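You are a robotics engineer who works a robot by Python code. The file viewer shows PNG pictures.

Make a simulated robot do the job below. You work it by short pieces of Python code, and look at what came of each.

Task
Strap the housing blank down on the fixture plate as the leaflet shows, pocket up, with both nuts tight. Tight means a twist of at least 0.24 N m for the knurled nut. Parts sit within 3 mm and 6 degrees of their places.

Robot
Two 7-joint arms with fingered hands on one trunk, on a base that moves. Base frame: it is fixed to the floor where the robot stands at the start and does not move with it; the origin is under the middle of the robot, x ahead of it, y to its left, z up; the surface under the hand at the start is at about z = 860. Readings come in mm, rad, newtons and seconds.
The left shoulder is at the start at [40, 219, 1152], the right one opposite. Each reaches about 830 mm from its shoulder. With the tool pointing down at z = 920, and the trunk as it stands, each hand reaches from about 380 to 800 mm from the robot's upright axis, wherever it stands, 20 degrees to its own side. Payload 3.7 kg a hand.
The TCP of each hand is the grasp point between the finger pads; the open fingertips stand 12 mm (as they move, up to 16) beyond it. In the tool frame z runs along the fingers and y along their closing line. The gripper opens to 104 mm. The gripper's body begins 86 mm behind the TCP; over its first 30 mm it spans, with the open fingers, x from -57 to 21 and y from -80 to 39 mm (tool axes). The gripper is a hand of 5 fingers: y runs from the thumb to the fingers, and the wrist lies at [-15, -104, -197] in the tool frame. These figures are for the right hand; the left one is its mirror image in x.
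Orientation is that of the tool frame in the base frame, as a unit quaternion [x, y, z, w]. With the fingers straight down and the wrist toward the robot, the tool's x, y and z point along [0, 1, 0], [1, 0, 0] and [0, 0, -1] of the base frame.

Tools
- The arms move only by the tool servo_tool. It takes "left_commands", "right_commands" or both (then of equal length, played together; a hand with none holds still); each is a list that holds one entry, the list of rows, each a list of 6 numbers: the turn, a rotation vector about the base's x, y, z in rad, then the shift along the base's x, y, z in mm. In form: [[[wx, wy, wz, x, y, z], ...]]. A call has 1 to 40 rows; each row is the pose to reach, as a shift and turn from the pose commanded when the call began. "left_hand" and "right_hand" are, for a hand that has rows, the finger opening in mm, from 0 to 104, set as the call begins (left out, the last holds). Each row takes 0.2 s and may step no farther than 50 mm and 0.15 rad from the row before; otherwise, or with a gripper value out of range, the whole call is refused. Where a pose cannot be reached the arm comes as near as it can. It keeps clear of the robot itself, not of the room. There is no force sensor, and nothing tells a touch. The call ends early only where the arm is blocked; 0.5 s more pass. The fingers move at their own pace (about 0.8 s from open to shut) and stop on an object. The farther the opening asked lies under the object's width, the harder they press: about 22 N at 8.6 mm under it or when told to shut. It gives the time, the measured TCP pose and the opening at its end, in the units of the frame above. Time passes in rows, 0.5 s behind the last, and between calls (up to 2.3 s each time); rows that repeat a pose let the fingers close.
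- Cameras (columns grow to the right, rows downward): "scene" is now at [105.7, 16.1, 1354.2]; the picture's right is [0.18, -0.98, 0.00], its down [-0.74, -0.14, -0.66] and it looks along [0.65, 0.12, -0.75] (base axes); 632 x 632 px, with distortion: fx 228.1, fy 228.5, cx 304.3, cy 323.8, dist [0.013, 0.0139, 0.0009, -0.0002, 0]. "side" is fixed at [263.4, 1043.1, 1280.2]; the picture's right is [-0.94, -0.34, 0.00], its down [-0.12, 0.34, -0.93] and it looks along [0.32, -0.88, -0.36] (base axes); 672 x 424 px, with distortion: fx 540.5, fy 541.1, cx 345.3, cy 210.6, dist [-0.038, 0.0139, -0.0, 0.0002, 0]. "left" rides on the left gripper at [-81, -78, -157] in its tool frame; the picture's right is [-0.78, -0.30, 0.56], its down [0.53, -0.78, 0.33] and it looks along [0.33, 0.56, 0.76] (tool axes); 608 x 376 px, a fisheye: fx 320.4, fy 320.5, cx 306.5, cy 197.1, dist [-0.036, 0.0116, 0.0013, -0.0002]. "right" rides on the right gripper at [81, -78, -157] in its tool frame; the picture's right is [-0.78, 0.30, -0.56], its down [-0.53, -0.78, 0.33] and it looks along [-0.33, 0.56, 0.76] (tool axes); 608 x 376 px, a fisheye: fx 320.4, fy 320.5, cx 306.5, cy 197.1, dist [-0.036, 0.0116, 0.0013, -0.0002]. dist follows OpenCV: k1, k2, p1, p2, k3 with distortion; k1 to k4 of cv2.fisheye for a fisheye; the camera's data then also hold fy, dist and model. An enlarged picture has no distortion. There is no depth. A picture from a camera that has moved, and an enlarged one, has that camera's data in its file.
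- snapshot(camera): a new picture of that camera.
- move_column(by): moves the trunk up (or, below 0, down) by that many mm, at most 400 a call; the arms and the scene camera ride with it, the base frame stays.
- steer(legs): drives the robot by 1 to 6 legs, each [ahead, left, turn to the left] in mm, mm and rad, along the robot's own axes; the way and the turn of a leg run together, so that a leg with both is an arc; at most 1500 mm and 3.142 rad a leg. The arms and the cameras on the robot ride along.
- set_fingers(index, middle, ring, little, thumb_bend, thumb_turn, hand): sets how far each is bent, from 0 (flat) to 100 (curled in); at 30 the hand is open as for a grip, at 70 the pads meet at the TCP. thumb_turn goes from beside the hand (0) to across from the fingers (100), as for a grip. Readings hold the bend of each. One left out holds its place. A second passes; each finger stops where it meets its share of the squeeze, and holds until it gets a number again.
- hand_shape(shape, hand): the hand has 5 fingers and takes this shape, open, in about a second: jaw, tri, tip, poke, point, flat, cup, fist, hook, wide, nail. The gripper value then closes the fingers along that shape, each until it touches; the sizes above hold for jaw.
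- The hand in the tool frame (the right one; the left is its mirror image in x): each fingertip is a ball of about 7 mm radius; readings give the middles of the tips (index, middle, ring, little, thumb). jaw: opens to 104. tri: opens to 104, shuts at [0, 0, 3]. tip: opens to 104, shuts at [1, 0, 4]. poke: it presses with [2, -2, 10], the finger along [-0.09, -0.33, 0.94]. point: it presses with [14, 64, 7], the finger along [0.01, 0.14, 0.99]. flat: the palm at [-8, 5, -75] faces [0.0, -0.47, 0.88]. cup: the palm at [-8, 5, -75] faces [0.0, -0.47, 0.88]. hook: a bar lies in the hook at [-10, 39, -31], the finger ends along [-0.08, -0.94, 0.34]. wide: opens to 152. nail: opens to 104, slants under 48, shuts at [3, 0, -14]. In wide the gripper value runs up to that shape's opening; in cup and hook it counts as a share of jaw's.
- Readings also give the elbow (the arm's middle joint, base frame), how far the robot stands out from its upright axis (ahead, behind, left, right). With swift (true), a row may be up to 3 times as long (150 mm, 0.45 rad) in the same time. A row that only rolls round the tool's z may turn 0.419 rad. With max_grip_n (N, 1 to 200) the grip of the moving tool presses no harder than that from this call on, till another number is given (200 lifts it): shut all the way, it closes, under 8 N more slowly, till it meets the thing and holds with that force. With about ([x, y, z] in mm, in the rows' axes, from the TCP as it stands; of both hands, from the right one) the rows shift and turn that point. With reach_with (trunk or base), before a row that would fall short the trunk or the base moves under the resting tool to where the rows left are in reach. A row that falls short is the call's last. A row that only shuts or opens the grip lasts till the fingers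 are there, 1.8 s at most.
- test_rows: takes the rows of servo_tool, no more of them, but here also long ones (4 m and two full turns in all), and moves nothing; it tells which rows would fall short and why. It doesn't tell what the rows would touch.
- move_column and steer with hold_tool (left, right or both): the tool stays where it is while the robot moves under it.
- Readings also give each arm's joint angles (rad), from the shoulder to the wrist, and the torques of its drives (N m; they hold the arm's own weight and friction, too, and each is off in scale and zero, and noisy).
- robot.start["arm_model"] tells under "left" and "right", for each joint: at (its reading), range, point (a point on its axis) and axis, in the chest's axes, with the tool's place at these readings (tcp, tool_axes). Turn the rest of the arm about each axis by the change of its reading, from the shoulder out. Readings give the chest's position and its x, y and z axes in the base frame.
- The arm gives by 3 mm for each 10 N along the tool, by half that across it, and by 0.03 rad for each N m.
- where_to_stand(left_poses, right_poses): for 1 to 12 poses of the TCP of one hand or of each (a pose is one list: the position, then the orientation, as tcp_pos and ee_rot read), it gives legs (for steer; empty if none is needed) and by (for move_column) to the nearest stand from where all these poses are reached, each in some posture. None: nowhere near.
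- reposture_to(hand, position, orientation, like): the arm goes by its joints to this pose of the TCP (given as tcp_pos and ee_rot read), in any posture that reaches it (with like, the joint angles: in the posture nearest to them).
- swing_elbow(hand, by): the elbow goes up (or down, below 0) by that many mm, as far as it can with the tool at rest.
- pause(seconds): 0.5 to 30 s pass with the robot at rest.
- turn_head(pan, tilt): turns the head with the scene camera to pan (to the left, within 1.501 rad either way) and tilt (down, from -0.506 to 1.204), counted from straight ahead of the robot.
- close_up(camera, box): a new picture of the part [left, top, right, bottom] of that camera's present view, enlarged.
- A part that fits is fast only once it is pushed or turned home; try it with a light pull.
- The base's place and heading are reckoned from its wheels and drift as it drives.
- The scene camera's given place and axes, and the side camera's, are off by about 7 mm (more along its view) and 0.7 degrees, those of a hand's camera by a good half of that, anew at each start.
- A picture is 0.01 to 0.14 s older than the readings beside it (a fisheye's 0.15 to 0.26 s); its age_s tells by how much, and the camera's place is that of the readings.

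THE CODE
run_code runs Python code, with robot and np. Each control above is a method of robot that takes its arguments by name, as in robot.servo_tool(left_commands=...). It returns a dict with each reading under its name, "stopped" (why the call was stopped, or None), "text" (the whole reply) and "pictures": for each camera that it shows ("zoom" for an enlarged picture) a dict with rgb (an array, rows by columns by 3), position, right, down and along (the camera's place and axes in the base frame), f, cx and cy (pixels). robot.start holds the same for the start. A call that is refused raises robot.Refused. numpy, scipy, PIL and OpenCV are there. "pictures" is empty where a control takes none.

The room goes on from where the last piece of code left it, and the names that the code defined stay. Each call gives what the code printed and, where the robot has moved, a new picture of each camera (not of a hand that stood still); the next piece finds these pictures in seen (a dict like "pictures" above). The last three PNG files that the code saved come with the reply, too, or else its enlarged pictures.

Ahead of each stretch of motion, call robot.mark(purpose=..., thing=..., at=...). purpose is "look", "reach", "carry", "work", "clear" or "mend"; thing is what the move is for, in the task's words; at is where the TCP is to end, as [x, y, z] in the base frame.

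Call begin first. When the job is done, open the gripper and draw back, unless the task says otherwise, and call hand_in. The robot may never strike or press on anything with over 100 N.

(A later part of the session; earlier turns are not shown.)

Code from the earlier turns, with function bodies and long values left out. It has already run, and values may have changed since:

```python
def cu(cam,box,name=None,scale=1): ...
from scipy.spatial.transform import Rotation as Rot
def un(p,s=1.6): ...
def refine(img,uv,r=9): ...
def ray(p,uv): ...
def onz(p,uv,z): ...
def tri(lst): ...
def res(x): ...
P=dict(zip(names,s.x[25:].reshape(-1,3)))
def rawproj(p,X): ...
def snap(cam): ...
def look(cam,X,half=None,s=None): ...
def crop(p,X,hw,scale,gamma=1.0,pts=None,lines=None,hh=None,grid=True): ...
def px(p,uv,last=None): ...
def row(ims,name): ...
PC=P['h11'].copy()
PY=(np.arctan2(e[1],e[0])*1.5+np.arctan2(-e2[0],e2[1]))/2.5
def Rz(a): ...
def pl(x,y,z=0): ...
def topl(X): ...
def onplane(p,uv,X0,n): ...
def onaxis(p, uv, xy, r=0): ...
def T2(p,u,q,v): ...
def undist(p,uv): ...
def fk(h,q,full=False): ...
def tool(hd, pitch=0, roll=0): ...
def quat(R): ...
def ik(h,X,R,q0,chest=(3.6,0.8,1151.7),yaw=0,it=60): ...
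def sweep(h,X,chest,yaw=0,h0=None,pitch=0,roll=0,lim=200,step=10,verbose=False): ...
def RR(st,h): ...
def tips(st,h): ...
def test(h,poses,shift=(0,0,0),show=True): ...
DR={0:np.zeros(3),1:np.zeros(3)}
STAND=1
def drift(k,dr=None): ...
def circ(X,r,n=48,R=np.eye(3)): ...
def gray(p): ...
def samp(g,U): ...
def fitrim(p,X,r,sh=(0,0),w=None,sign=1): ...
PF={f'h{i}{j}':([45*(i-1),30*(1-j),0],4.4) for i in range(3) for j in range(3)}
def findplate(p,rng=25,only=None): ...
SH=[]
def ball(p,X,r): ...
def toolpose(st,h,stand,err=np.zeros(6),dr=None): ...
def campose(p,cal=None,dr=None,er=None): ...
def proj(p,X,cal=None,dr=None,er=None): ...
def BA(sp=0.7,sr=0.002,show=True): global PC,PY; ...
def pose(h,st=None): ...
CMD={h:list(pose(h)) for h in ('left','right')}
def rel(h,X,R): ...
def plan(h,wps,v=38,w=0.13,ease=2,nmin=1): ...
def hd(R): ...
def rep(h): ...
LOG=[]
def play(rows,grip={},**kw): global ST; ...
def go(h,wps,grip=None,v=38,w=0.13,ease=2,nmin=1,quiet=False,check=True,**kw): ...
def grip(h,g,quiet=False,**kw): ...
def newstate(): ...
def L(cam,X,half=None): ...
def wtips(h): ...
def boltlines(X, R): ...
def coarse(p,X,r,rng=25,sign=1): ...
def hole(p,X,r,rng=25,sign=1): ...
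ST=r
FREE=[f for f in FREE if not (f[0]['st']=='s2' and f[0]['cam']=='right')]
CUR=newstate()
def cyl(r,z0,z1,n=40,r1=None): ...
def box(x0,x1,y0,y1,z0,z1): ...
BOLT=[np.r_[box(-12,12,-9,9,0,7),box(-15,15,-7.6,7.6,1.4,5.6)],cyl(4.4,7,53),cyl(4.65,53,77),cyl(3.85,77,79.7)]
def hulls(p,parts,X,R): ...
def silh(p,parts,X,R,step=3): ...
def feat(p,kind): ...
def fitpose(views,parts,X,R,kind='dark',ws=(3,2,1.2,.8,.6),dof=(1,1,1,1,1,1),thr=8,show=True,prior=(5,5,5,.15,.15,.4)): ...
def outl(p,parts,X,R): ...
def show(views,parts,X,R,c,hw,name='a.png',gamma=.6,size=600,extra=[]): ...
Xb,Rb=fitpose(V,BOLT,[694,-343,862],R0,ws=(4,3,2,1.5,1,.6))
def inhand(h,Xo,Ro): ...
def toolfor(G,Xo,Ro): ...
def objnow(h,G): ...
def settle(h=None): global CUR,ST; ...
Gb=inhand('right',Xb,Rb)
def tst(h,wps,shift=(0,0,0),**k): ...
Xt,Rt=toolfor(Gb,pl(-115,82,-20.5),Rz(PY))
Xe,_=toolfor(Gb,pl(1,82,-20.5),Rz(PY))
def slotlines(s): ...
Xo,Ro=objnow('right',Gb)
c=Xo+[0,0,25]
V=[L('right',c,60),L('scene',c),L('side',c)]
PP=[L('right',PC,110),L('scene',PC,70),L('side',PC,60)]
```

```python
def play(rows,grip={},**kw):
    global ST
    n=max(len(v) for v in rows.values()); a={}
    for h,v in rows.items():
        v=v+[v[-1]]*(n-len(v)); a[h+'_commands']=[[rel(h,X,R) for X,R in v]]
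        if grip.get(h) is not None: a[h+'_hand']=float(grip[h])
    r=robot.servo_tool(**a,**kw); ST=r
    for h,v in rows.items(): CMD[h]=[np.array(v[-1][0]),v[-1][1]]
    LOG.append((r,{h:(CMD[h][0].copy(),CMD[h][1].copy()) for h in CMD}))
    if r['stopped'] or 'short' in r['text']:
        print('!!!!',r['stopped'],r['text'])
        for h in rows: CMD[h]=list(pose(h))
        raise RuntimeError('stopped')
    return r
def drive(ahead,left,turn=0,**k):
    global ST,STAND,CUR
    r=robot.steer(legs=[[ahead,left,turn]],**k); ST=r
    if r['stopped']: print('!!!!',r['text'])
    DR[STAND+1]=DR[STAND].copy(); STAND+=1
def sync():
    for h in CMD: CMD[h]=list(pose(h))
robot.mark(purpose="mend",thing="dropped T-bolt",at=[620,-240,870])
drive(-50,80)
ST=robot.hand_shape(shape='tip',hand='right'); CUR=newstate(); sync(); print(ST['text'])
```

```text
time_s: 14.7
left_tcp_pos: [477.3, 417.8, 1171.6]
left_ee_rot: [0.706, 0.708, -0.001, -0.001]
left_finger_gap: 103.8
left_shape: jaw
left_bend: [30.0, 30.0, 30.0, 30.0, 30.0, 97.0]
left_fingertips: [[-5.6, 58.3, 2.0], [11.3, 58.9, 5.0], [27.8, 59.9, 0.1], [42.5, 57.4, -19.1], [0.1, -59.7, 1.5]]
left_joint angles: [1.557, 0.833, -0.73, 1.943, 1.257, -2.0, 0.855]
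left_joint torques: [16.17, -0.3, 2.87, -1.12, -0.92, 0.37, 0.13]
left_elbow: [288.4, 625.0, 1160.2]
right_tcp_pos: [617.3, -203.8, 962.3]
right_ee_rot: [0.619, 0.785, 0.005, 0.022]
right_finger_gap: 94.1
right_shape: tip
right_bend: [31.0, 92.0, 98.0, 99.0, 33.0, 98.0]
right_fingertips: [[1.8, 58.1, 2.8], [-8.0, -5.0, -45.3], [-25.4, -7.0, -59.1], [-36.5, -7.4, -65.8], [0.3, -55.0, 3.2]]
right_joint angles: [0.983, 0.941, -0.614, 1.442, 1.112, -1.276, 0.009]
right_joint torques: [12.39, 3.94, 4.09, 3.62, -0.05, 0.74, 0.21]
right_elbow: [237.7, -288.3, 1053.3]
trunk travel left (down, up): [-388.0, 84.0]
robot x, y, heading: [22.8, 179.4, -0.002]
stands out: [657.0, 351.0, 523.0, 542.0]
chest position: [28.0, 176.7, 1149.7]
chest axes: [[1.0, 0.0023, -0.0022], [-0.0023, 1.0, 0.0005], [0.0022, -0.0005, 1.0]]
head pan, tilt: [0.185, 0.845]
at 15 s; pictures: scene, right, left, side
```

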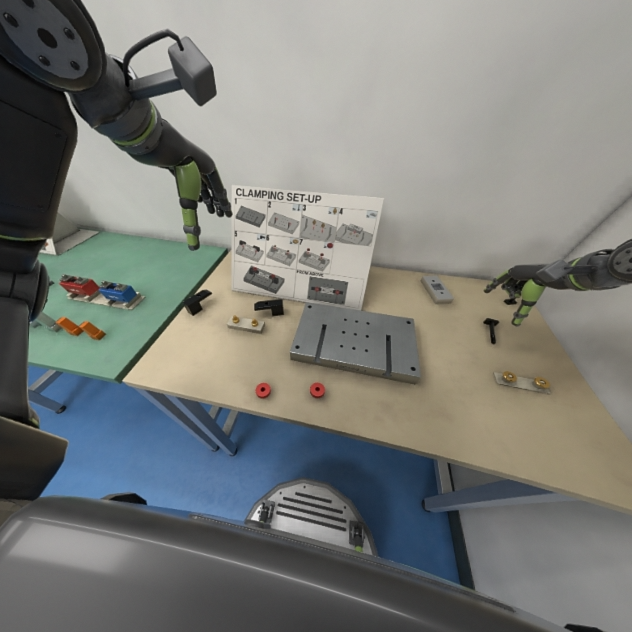

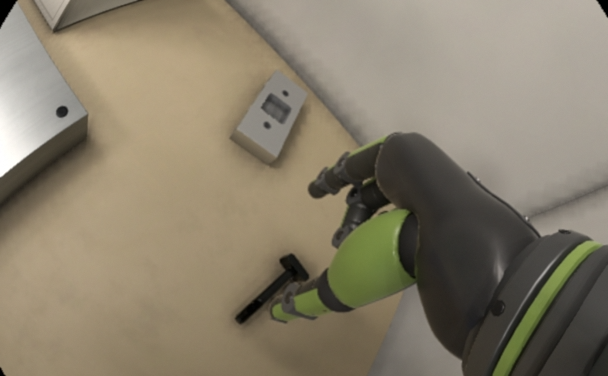

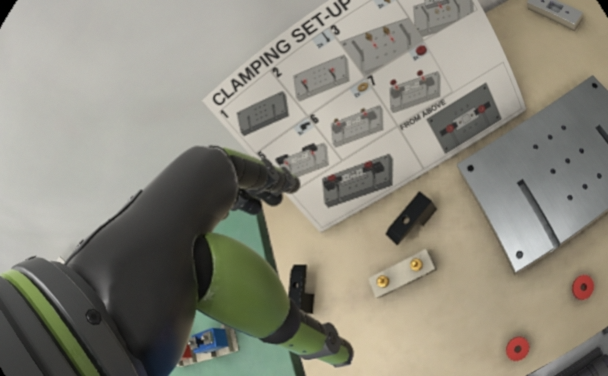

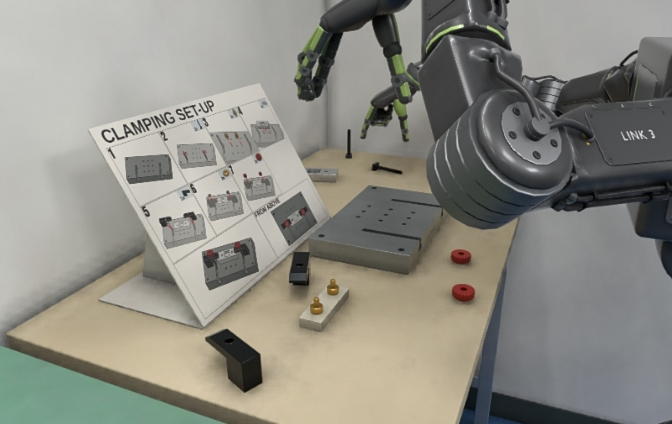

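```python
settle(); print(ST['chest position'],ST['robot x, y, heading']); sync()
def addplate(p,rng=25,v=True):
    d=findplate(p,rng)
    if v: print(p['cam'],len(d),np.mean([u-proj(p,pl(*PF[n][0])) for n,u in d.items()],0) if d else None)
    if d: SH.append((p,d))
    return d
addplate(L('scene',PC,70)); addplate(L('left',PC+[0,30,0],80)); addplate(L('right',pl(72,-135),40),40)
K=L('right',P['kn'],45)
for n in ('kf','kn'):
    u,e,m,dr=hole(K,P[n],4.6,35); print(n,u-proj(K,P[n]),e,m,dr); FREE.append((K,n,u))
K=L('scene',P['kn'])
for n in ('kf','kn'):
    u,e,m,dr=hole(K,P[n],4.6,10); print(n,u-proj(K,P[n]),e,m,dr); FREE.append((K,n,u))
BA(); sync()
ex=Rz(PY)[:,0]; ey=Rz(PY)[:,1]; PYD=np.degrees(PY); ZT=PC[2]-36
s=snap('scene'); hx=onz(s,undist(s,(491,322)),869); tx=onz(s,undist(s,(493,341)),865); print(hx,tx)
c=(hx+tx)/2; V=[L('right',c,55),L('scene',c),L('side',c)]
zb=(tx-hx)/np.linalg.norm(tx-hx); xb=np.cross([0,0,1],zb);xb/=np.linalg.norm(xb); R0=np.c_[xb,np.cross(zb,xb),zb]
Xb,Rb=fitpose(V,BOLT,hx-3.5*zb,R0,ws=(5,3,2,1.2,.8,.6)); print(Rb)
show(V,BOLT,Xb,Rb,c,52)
```

```text
[28.0, 176.8, 1149.7] [22.8, 179.4, -0.002]
scene 13 [-2.99 -0.1 ]
left 11 [-5.65  2.33]
right 1 [-2.86 -3.85]
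kf [-4.49 -2.16] 0.07246916229871203 31.903416106344206 -0.09394548954358586
kn [-7.51 -4.17] 0.06999194004434664 18.596615923255893 -0.06671009131407504
kf [-4.   -0.08] 0.07658863742444949 43.6348162724695 -0.16867794372819397
kn [-3.91  0.16] 0.08684555067358518 35.68280266146074 -0.15995999769991373
cost 33.385003196402735 PC [517.16 130.64 896.37] -2.3756594514514537 drift {1: array([ 0.09, -0.37,  0.06]), 2: array([ 0.04, -2.  ,  0.06])}
scene [-0.27 -0.7   1.04] [-0.02  0.13  0.24]
side [-0.09 -0.3  -6.73] [-0.5  -0.35 -0.13]
left [-0.09 -3.24 -2.99] [-0.11  0.23 -0.42]
right [-1.5   3.99 -8.38] [-0.23 -0.14  0.21]
('s0', 'left') [0.16 0.28 0.39] [-0.01  0.03  0.04]
('s0', 'right') [-0.39 -0.77  0.25] [ 0.02  0.06 -0.01]
('s0', 'scene') [0.11 0.22 0.05] [ 0.01 -0.01  0.02]
('s1', 'left') [ 0.13 -0.13  0.47] [-0.01 -0.01  0.01]
('s1', 'right') [ 0.72  0.33 -0.63] [ 0.   -0.03 -0.04]
('s1', 'scene') [-0.13 -0.03 -0.  ] [-0.    0.01 -0.02]
('s2', 'right') [ 0.2   0.07 -0.  ] [ 0.01 -0.02 -0.02]
('s2', 'scene') [-0.1  -0.21 -0.02] [-0.01  0.01  0.01]
('s4', 'right') [-0.57  0.21 -0.71] [-0.02 -0.    0.02]
('s8', 'left') [-0.16 -0.42 -0.32] [-0.04  0.01  0.02]
('s8', 'right') [-0.08  0.28  0.43] [ 0.03 -0.01  0.02]
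('s8', 'scene') [ 0.12  0.03 -0.03] [ 0.   -0.01 -0.01]
plate rms [0.1, 0.2, 0.3, 0.2, 0.1, 0.1, 0.2, 0.2, 0.1, 0.2, 0.1]
tips mm [('right', 'right', 0, [0.9, -0.4]), ('right', 'right', 1, [0.5, 0.7]), ('scene', 'right', 0, [0.4, -0.4]), ('scene', 'right', 1, [0.2, 0.7]), ('scene', 'right', 4, [0.2, -0.6]), ('side', 'right', 0, [-0.3, -0.9]), ('side', 'right', 1, [0.1, 0.2]), ('side', 'left', 4, [-0.1, -0.2]), ('left', 'left', 0, [-0.6, 0.1]), ('left', 'left', 1, [0.1, 0.1]), ('left', 'left', 2, [-0.3, 0.0]), ('scene', 'left', 0, [-0.7, -0.4]), ('scene', 'left', 1, [0.6, 1.0]), ('scene', 'left', 2, [0.6, 0.3]), ('scene', 'left', 4, [-0.1, -0.0]), ('right', 'right', 0, [-2.4, -0.0]), ('right', 'right', 1, [-1.1, -0.1]), ('right', 'right', 4, [0.1, 0.2]), ('scene', 'right', 0, [-0.4, 0.4]), ('scene', 'right', 1, [-0.4, -0.0]), ('scene', 'right', 4, [0.9, 0.1]), ('side', 'right', 0, [-0.0, 0.4]), ('side', 'right', 4, [-0.1, -1.0])]
free 0.8408711358496086
[ 653.41 -243.65  869.  ] [ 586.18 -229.16  865.  ]
fit [ 656.3  -243.86  869.71] tilt [-55.98  11.83] hd -101.9 [('right', 271, 293, 0.12), ('scene', 220, 220, 0.13), ('side', 227, 228, 0.12)]
[[-0.21 -0.05 -0.98]
 [-0.98  0.02  0.21]
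 [ 0.01  1.   -0.05]]
at 15 s; pictures: scene, right, side, a.png
```

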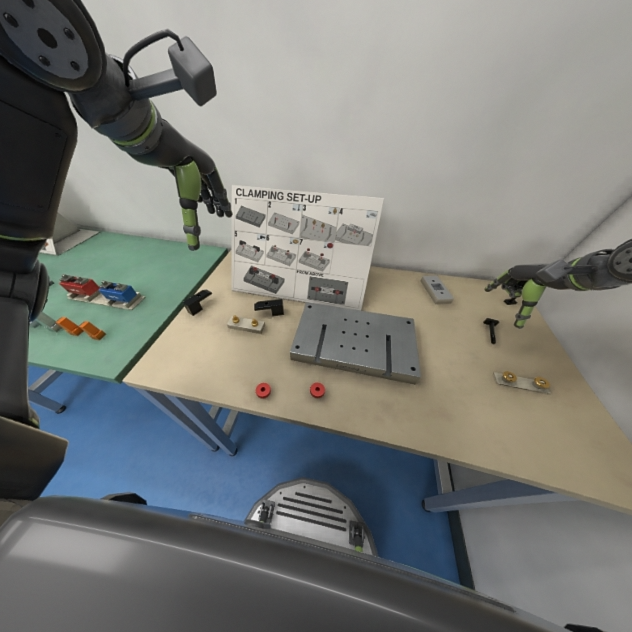

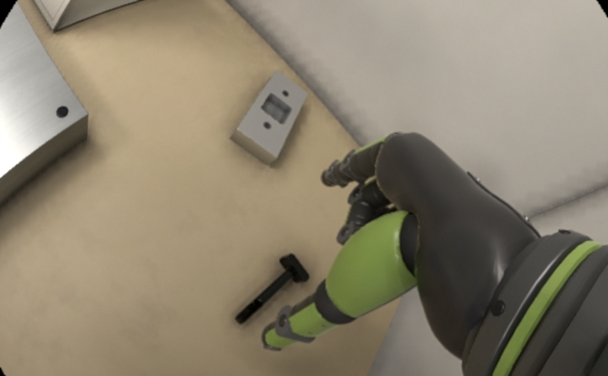

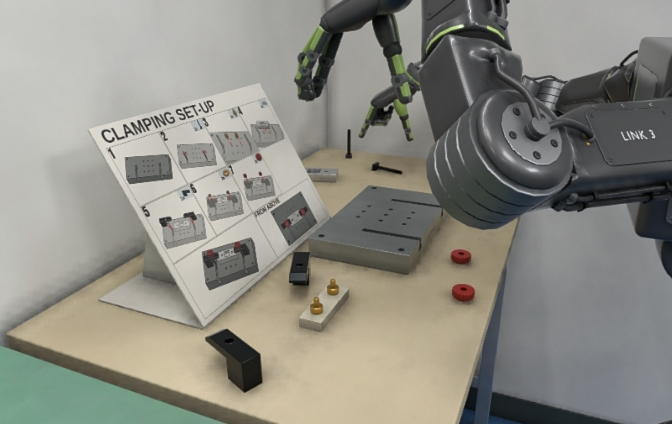

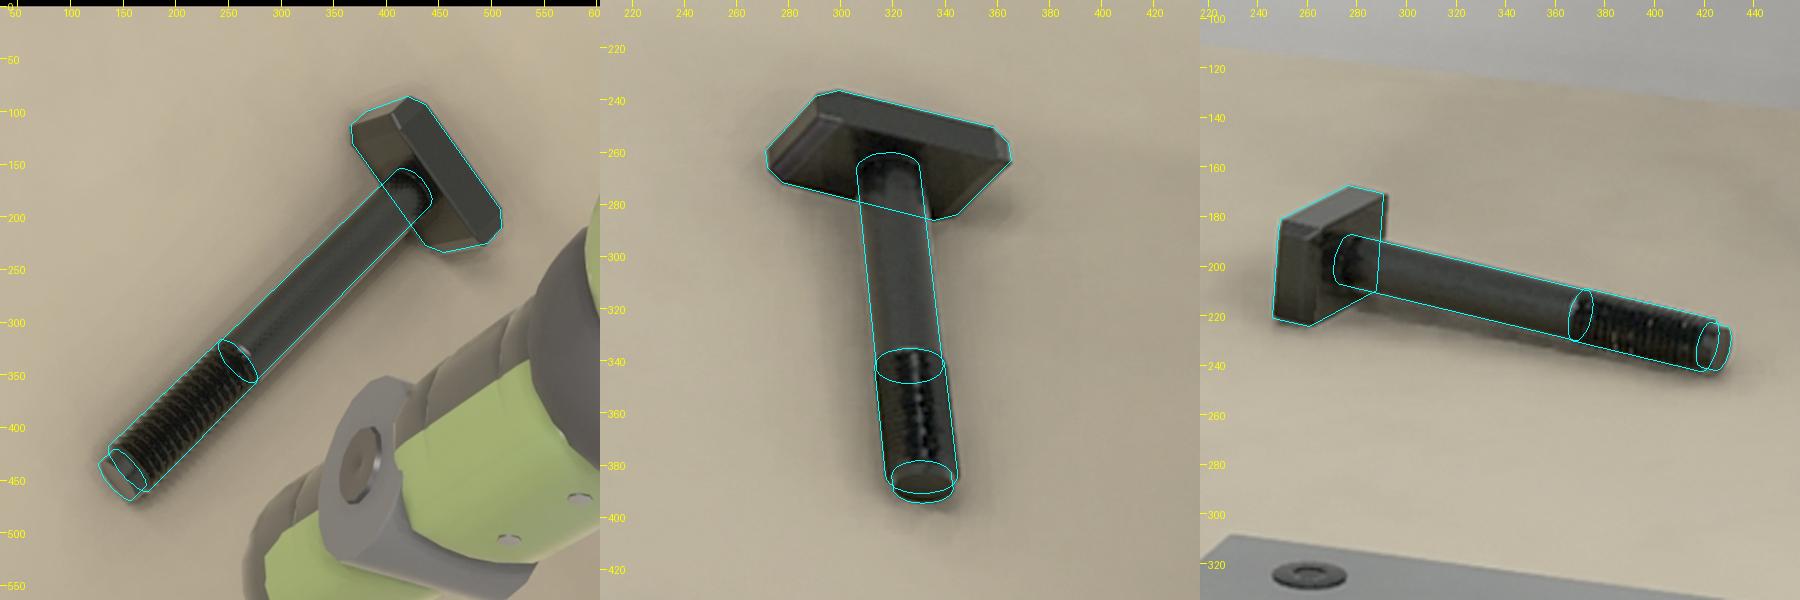

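```python
PIN=np.array([0.8,0,3.5])
Rg=tool(78.1,0,-35); print(Rg[:,2])
pp=Xb+Rb[:,2]*37+[0,0,1.3]; Xg=pp-Rg@PIN; print(pp,Xg)
G=(Rg.T@(Xb-Xg),Rg.T@Rb)
for s in (1,-1):
    Ro=Rz(PY+np.pi); Xt,Rt=toolfor(G,pl(-115,82*s,-20.5),Ro); Xe,_=toolfor(G,pl(1,82*s,-20.5),Ro); print(Xt,hd(Rt),Rt[:,2])
    tst('right',[(Xg+[0,0,30],Rg),(Xg,Rg),(Xg+[0,0,70],Rg),([480,-60,965],Rt),(Xt+[0,0,35],Rt),(Xt,Rt),(Xe,Rt)])
```

```text
[ 0.56 -0.12 -0.82]
[ 620.15 -236.23  869.07] [ 618.82 -235.95  872.4 ]
[405.43 212.65 913.98] -2.7036730714451753 [ 0.04  0.85 -0.53]
21 every row is in reach
[398.63  48.79 913.98] -2.7036730714451753 [ 0.04  0.85 -0.53]
38 every row is in reach
at 15 s; pictures: scene, side
```

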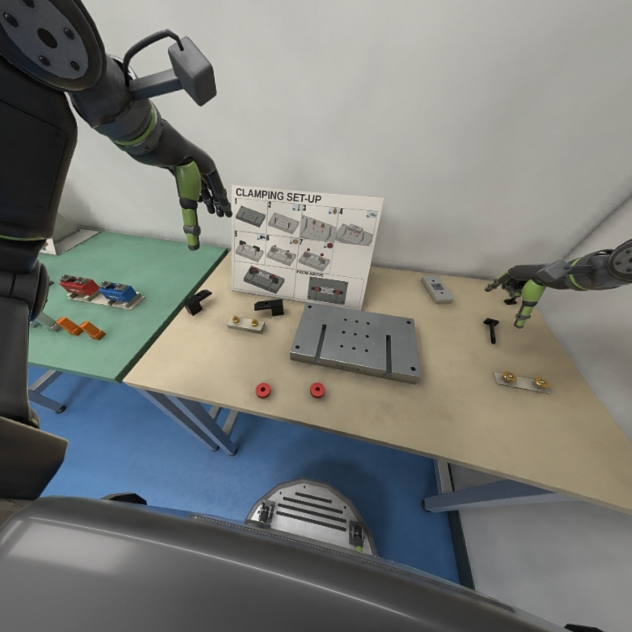

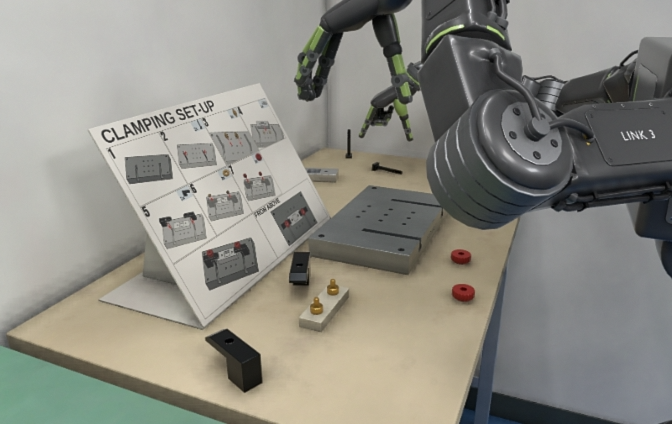

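```python
Rg=tool(78.1,0,-41); Xg=pp-Rg@PIN
robot.mark(purpose="mend",thing="dropped T-bolt",at=Xg.tolist())
go('right',[(Xg+[-2,3,55],Rg),(Xg+[0,0,16],Rg)],grip=26,v=25,quiet=True)
settle(); rep('right'); print(ST['stands out'])
c=pp+[0,0,8]; V=[L('right',c,55),L('scene',c),L('side',c)]; T=wtips('right')[[0,4]]
ims=[]
for p in V:
    o,Rc=campose(p); h=int(50*p['f']/((c-o)@Rc[:,2])); ims.append(crop(p,c,h,300/h,.6,lines=outl(p,BOLT,Xb,Rb)+[ball(p,t,7.3) for t in T]))
row(ims,'a.png'); print(T,T.mean(0)-pp)
```

```text
right t 18.9 tcp [ 617.57 -235.68  887.  ] err [-0.92  0.2  -1.24] rot err deg [ 0.02  0.16 -0.18] hd 77.9 gap 23.0 
   q [0.644, 1.009, -0.466, 1.339, 1.665, -0.96, -1.723] elbow [187.0, -302.6, 1019.1] chestz 1149.7 
   tips [[1.8, 20.0, 4.8], [-8.7, -3.7, -47.0], [-24.8, -7.5, -55.4], [-36.2, -8.2, -62.0], [0.4, -21.4, 2.6]] tau [11.33, 6.54, 3.78, 4.3, 0.8, 0.61, 0.18]
[613.0, 352.0, 523.0, 556.0]
[[ 623.49 -216.5   882.19]
 [ 614.46 -256.9   884.78]] [-1.17 -0.47 14.41]
at 19 s; pictures: scene, right, side, a.png
```

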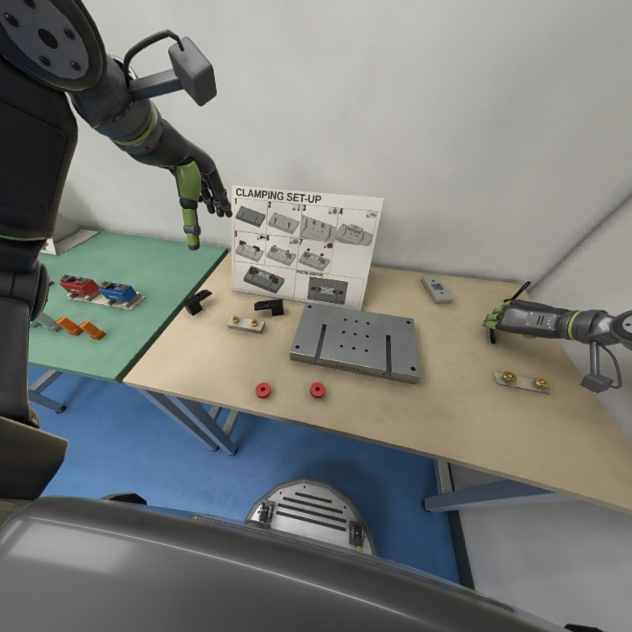

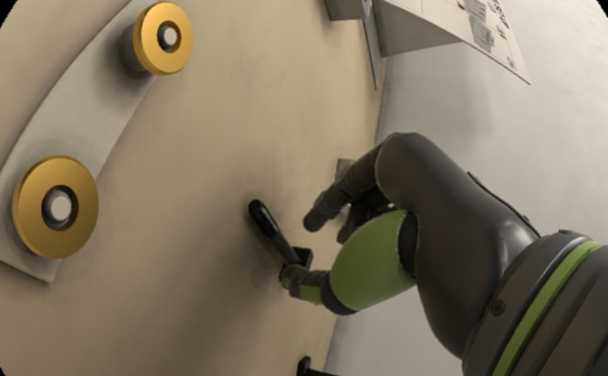

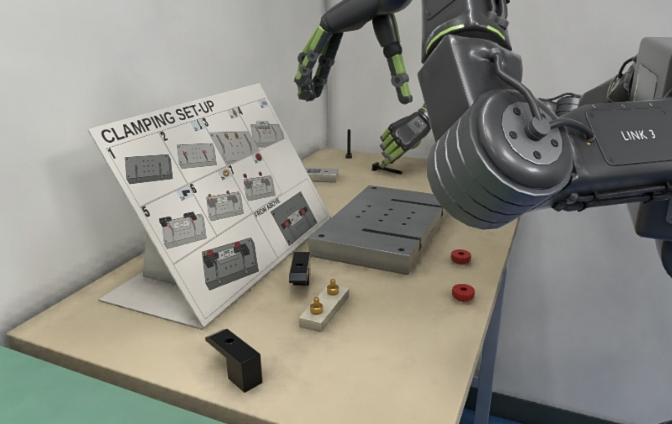

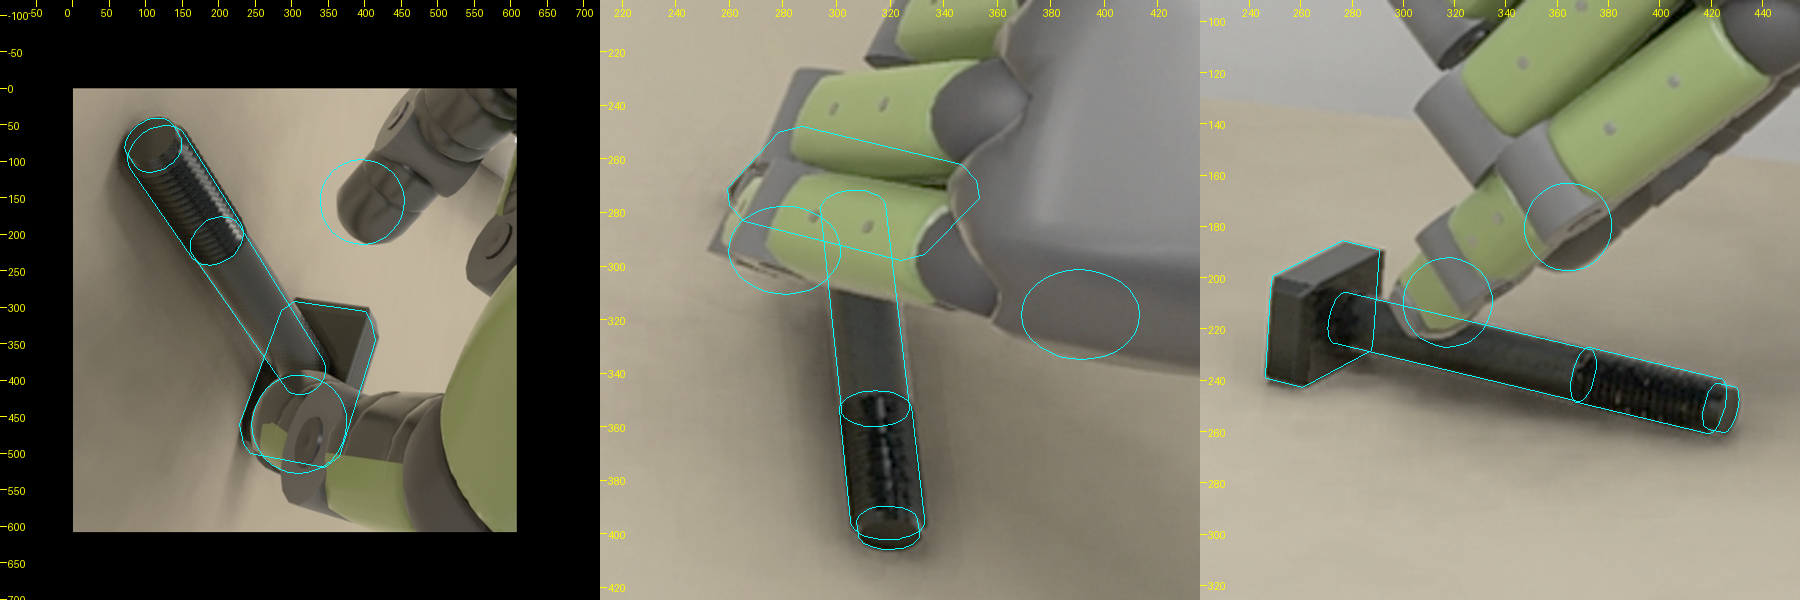

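```python
go('right',[(CMD['right'][0]+[0.5,0,-15.7],None)],v=8,ease=1)
grip('right',0,max_grip_n=7.5)
settle(); rep('right')
c=pp; V=[L('right',c,55),L('scene',c),L('side',c)]
Xb2,Rb2=fitpose([V[0],V[2]],BOLT,Xb,Rb,ws=(2,1.2,.8,.6)); print(Rb2)
show(V,BOLT,Xb2,Rb2,c,50)
```

```text
right t 20.4 tcp [ 618.67 -236.48  871.  ] err [-0.32 -0.6  -1.54] rot err deg [-0.1   0.06 -0.21] hd 77.9 gap 25.8 
   q [0.621, 0.99, -0.463, 1.312, 1.669, -0.941, -1.759] elbow [185.2, -302.6, 1014.4] chestz 1150.6 
   tips [[0.4, 18.8, 4.1], [-8.7, -3.7, -47.0], [-24.8, -7.5, -55.4], [-36.2, -8.2, -62.0], [0.4, -21.4, 2.6]] tau [10.06, 5.99, 3.43, 3.41, 0.61, 0.45, 0.21]
right t 21.3 tcp [ 617.87 -236.18  872.1 ] err [-1.12 -0.3  -0.44] rot err deg [ 0.12  0.14 -0.14] hd 78.0 gap 0.2 
   q [0.62, 0.991, -0.461, 1.316, 1.67, -0.941, -1.758] elbow [185.8, -304.4, 1016.4] chestz 1150.6 
   tips [[1.2, 10.5, 5.4], [-8.7, -3.7, -47.0], [-24.8, -7.5, -55.4], [-36.2, -8.2, -62.0], [1.1, -10.1, 3.3]] tau [9.28, 6.28, 3.07, 3.08, 0.32, 0.21, 0.19]
right t 21.8 tcp [ 617.87 -236.48  871.8 ] err [-1.12 -0.6  -0.74] rot err deg [ 0.12  0.14 -0.14] hd 78.0 gap 3.5 
   q [0.62, 0.991, -0.461, 1.314, 1.67, -0.941, -1.759] elbow [188.8, -299.5, 1013.7] chestz 1150.6 
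   tips [[1.2, 8.7, 5.9], [-9.1, -4.6, -50.3], [-24.5, -7.1, -59.2], [-35.7, -7.6, -65.4], [-0.3, -9.6, 3.3]] tau [9.36, 6.13, 3.36, 3.86, 0.36, 0.15, 0.24]
fit [ 655.47 -244.52  870.12] tilt [-55.57  13.57] hd -103.9 [('right', 106, 227, 0.2), ('side', 186, 227, 0.13)]
[[-0.24 -0.04 -0.97]
 [-0.97  0.06  0.24]
 [ 0.05  1.   -0.06]]
at 22 s; pictures: scene, right, side, a.png
```

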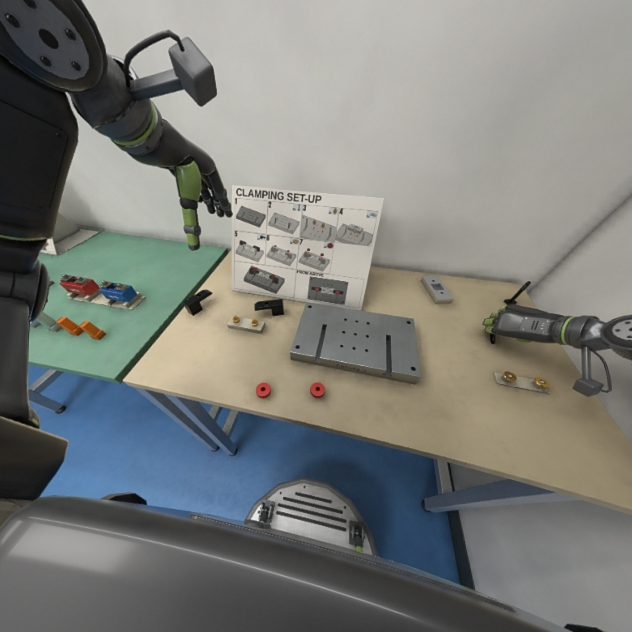

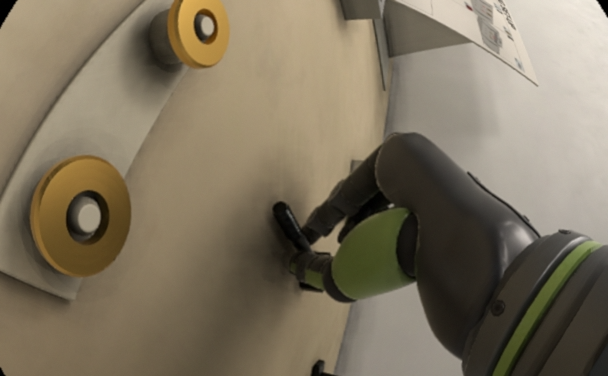

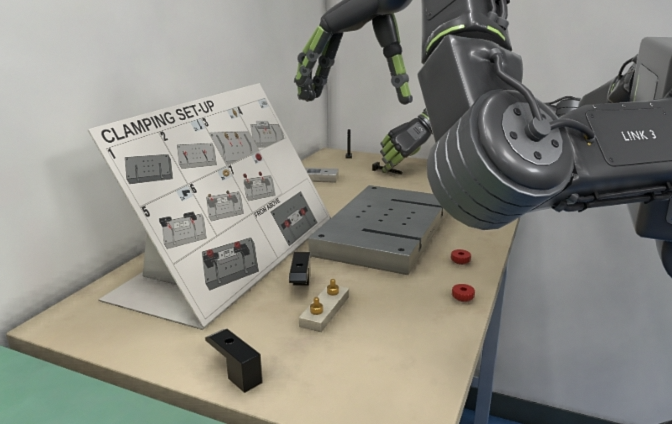

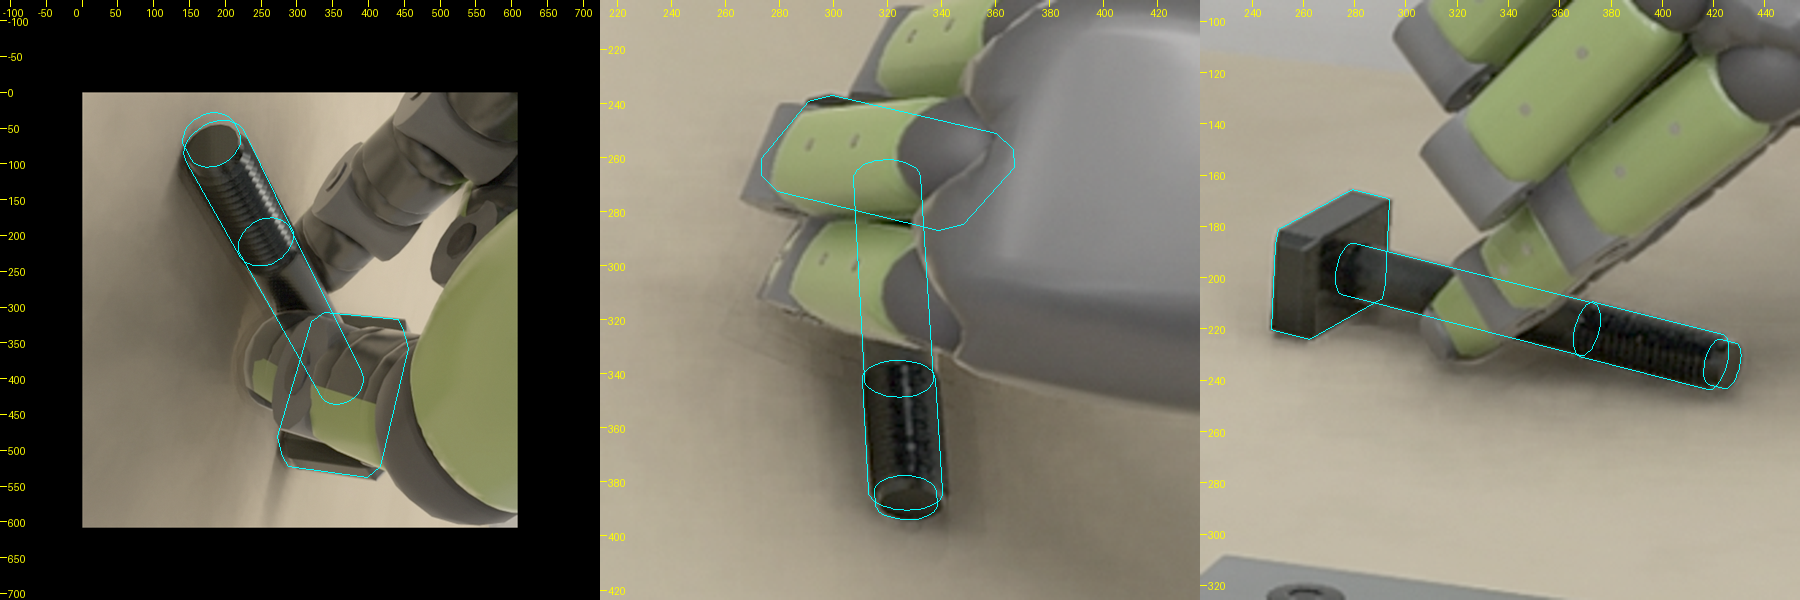

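```python
Gb=inhand('right',Xb2,Rb2)
go('right',[(CMD['right'][0]+[0,0,28],None)],v=8,ease=1,quiet=True)
settle(); rep('right')
Xo,Ro=objnow('right',Gb); c=Xo+Ro[:,2]*38; V=[L('right',c,55),L('scene',c),L('side',c)]
Xb2,Rb2=fitpose([V[0],V[2]],BOLT,Xo,Ro,ws=(4,3,2,1.2,.8,.6)); print(Rb2)
show(V,BOLT,Xb2,Rb2,c,50)
```

```text
right t 23.8 tcp [ 618.17 -237.68  899.3 ] err [-0.82 -1.8  -1.24] rot err deg [-0.09  0.17 -0.22] hd 77.9 gap 0.0 
   q [0.674, 1.033, -0.489, 1.351, 1.679, -0.967, -1.702] elbow [186.2, -309.7, 1028.4] chestz 1148.7 
   tips [[1.3, 2.2, 4.0], [-8.0, -4.3, -51.2], [-24.7, -7.5, -58.0], [-36.5, -8.0, -64.7], [-0.1, -8.7, 4.3]] tau [10.77, 5.69, 3.85, 3.77, 0.78, 0.6, 0.2]
fit [ 638.05 -247.13  903.33] tilt [-51.61  22.19] hd -112.8 [('right', 33, 214, 0.14), ('side', 7, 226, 0.04)]
[[-0.39 -0.2  -0.9 ]
 [-0.92  0.04  0.39]
 [-0.04  0.98 -0.2 ]]
at 24 s; pictures: scene, right, side, a.png
```

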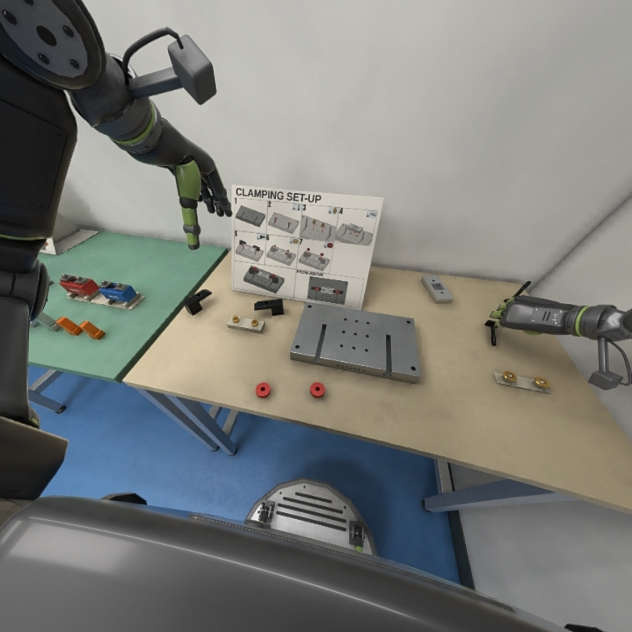

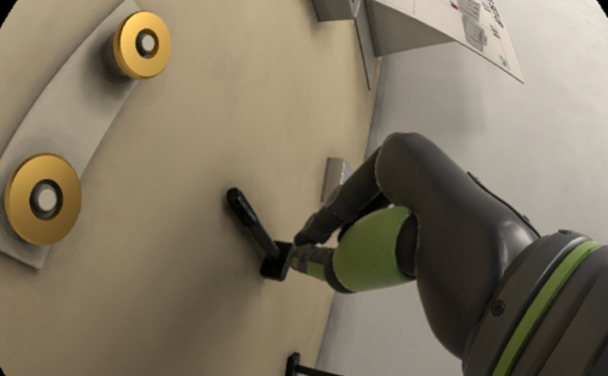

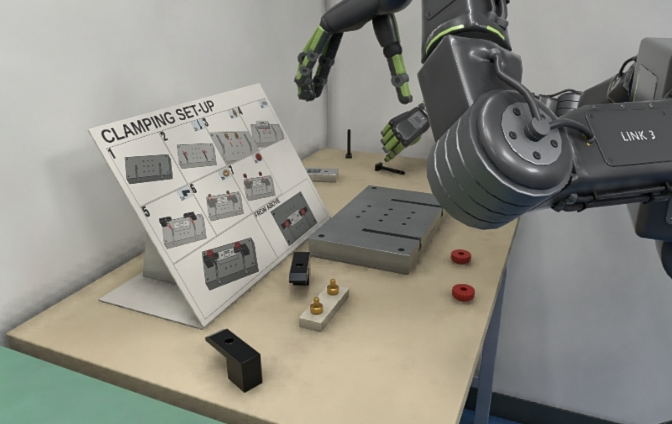

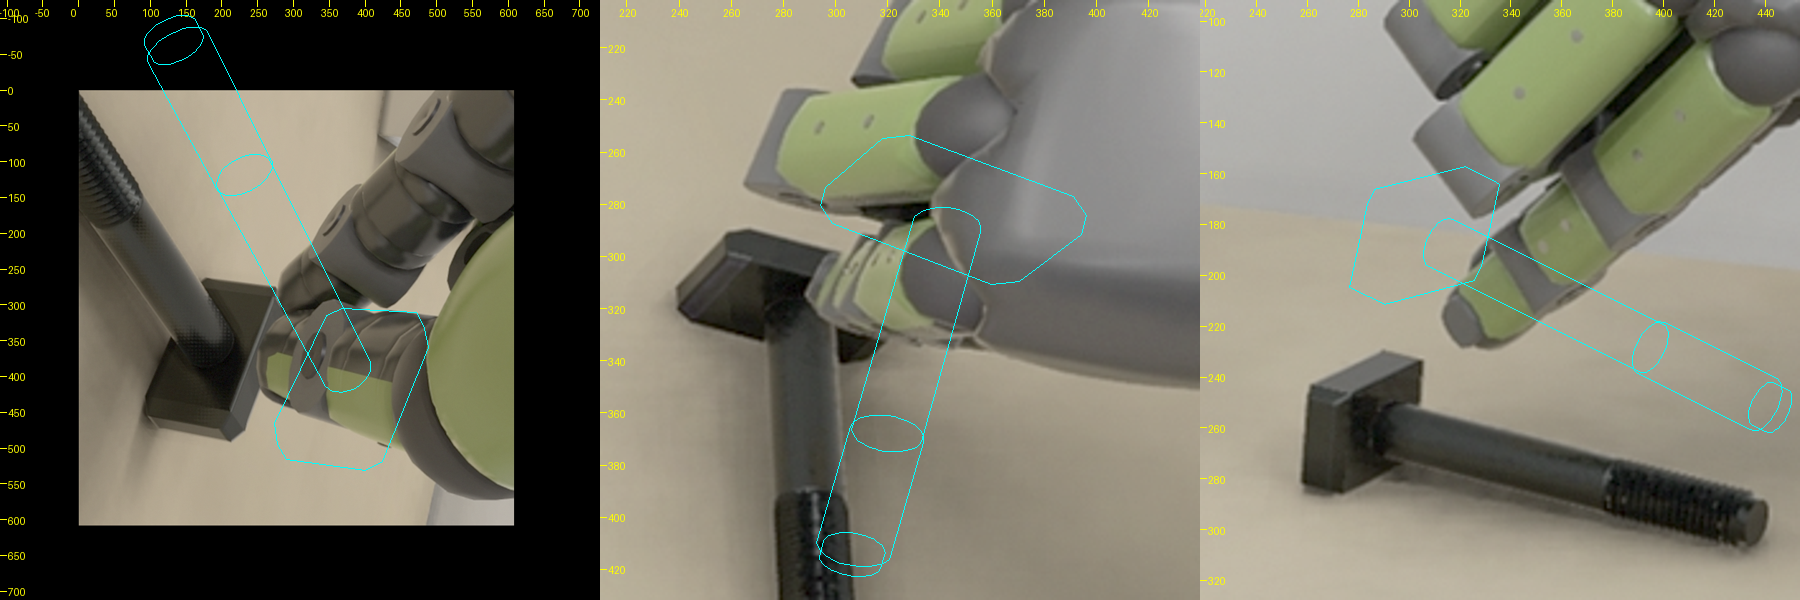

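```python
c=Xb+Rb[:,2]*44; V=[L('right',c,60),L('scene',c),L('side',c)]
Xb,Rb=fitpose(V,BOLT,Xb+Rb[:,2]*7,Rb,ws=(5,4,3,2,1.2,.8,.6)); print(Rb)
show(V,BOLT,Xb,Rb,c,50)
ST=robot.hand_shape(shape='nail',hand='right'); rep('right')
```

```text
fit [ 647.79 -244.45  869.87] tilt [-55.31  14.7 ] hd -104.9 [('right', 93, 244, 0.21), ('scene', 153, 221, 0.14), ('side', 225, 226, 0.12)]
[[-0.26 -0.04 -0.97]
 [-0.97  0.03  0.26]
 [ 0.01  1.   -0.05]]
right t 29.6 tcp [ 618.17 -237.58  899.2 ] err [-0.82 -1.7  -1.34] rot err deg [-0.09  0.17 -0.22] hd 77.9 gap 95.5 
   q [0.674, 1.033, -0.489, 1.351, 1.679, -0.967, -1.702] elbow [188.1, -304.9, 1025.9] chestz 1148.7 
   tips [[0.1, 51.0, 4.8], [-9.2, -5.0, -47.0], [-25.1, -6.9, -55.6], [-37.4, -8.1, -62.1], [0.5, -56.9, 1.9]] tau [11.14, 6.11, 3.95, 4.06, 0.8, 0.62, 0.19]
at 30 s; pictures: scene, right, side, a.png
```

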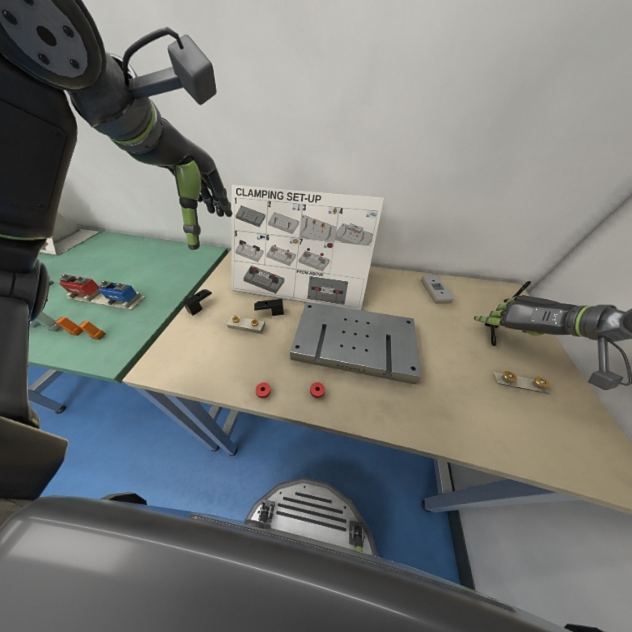

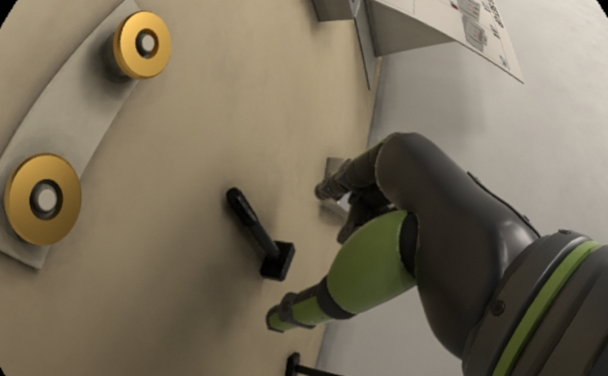

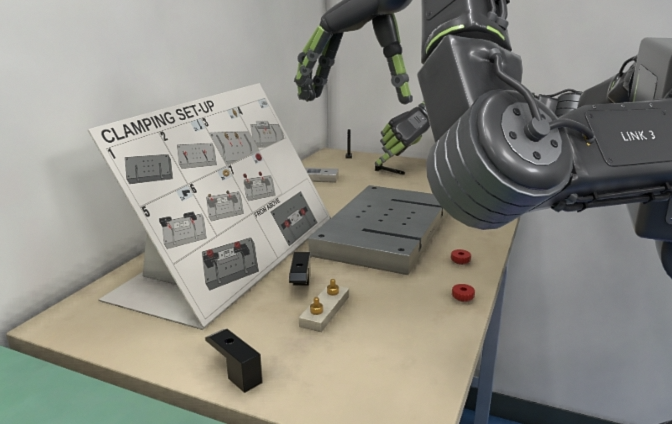

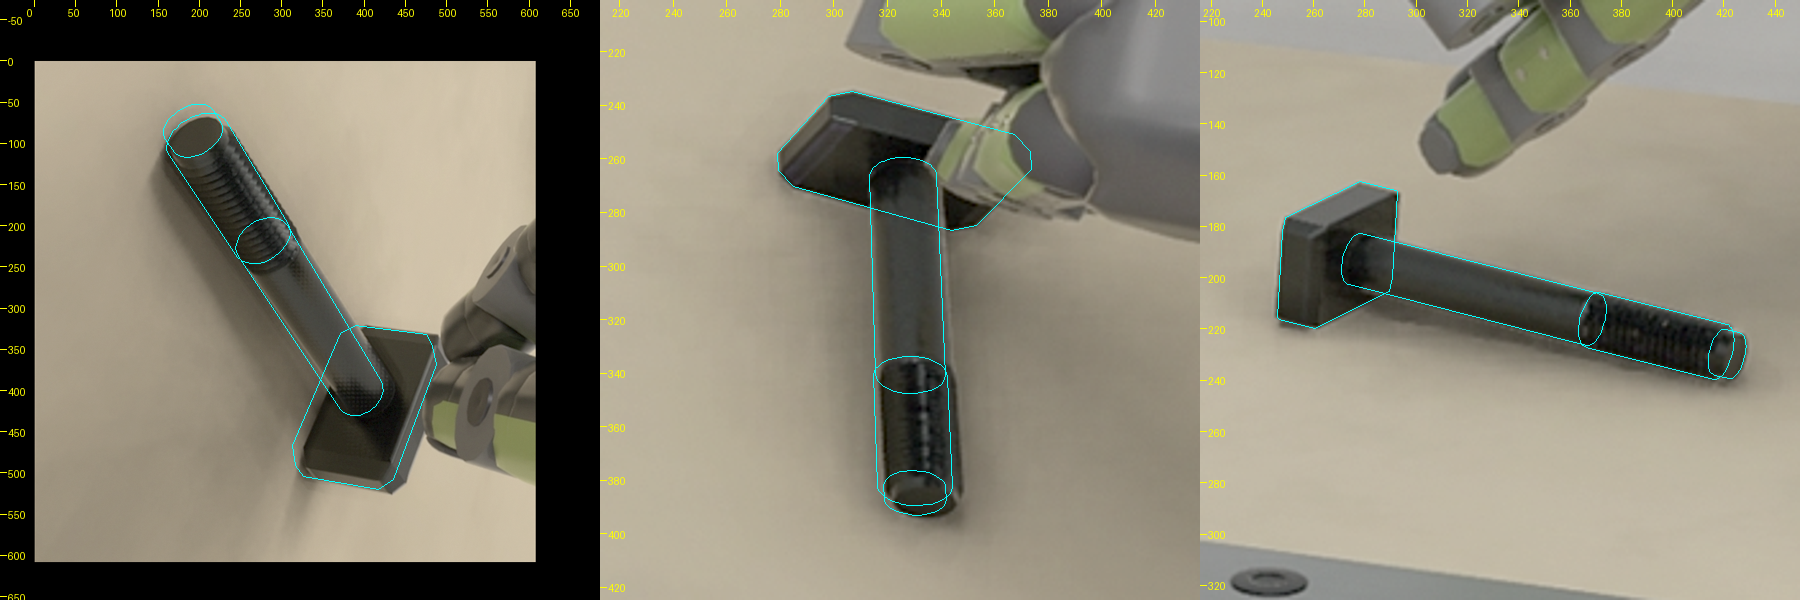

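```python
robot.mark(purpose="mend",thing="dropped T-bolt",at=[597,-231,855])
drive(88,0,hold_tool='right'); sync()
hb=np.degrees(np.arctan2(Rb[1,2],Rb[0,2])); Rg=tool(hb-90,0,-3); pp=Xb+Rb[:,2]*50; print(hb,pp)
go('right',[([pp[0],pp[1],882],Rg)],grip=20,v=12,w=.11,quiet=True)
settle(); rep('right'); print(ST['stands out'],ST['robot x, y, heading'])
addplate(L('scene',PC,70)); addplate(L('left',PC+[0,30,0],80))
```

```text
165.11970088115044 [ 599.53 -231.62  867.39]
right t 35.3 tcp [ 599.66 -231.4   883.  ] err [0.14 0.22 1.  ] rot err deg [0.17 0.09 0.11] hd 75.2 gap 20.4 
   q [0.785, 1.058, -0.562, 1.269, 1.752, -1.506, -1.307] elbow [285.8, -310.4, 1045.5] chestz 1149.1 
   tips [[3.4, 16.8, -14.1], [-9.4, -3.9, -46.2], [-23.7, -6.7, -54.7], [-36.0, -8.1, -61.7], [2.1, -18.5, -15.0]] tau [10.58, 6.29, 3.96, 3.4, 1.01, 0.14, 0.15]
[545.0, 352.0, 523.0, 569.0] [116.8, 179.8, 0.004]
scene 13 [-1.29 -2.84]
left 7 [-7.42  1.25]
at 35 s; pictures: scene, right, left, side, 217_zoom.png, 219_zoom.png
```

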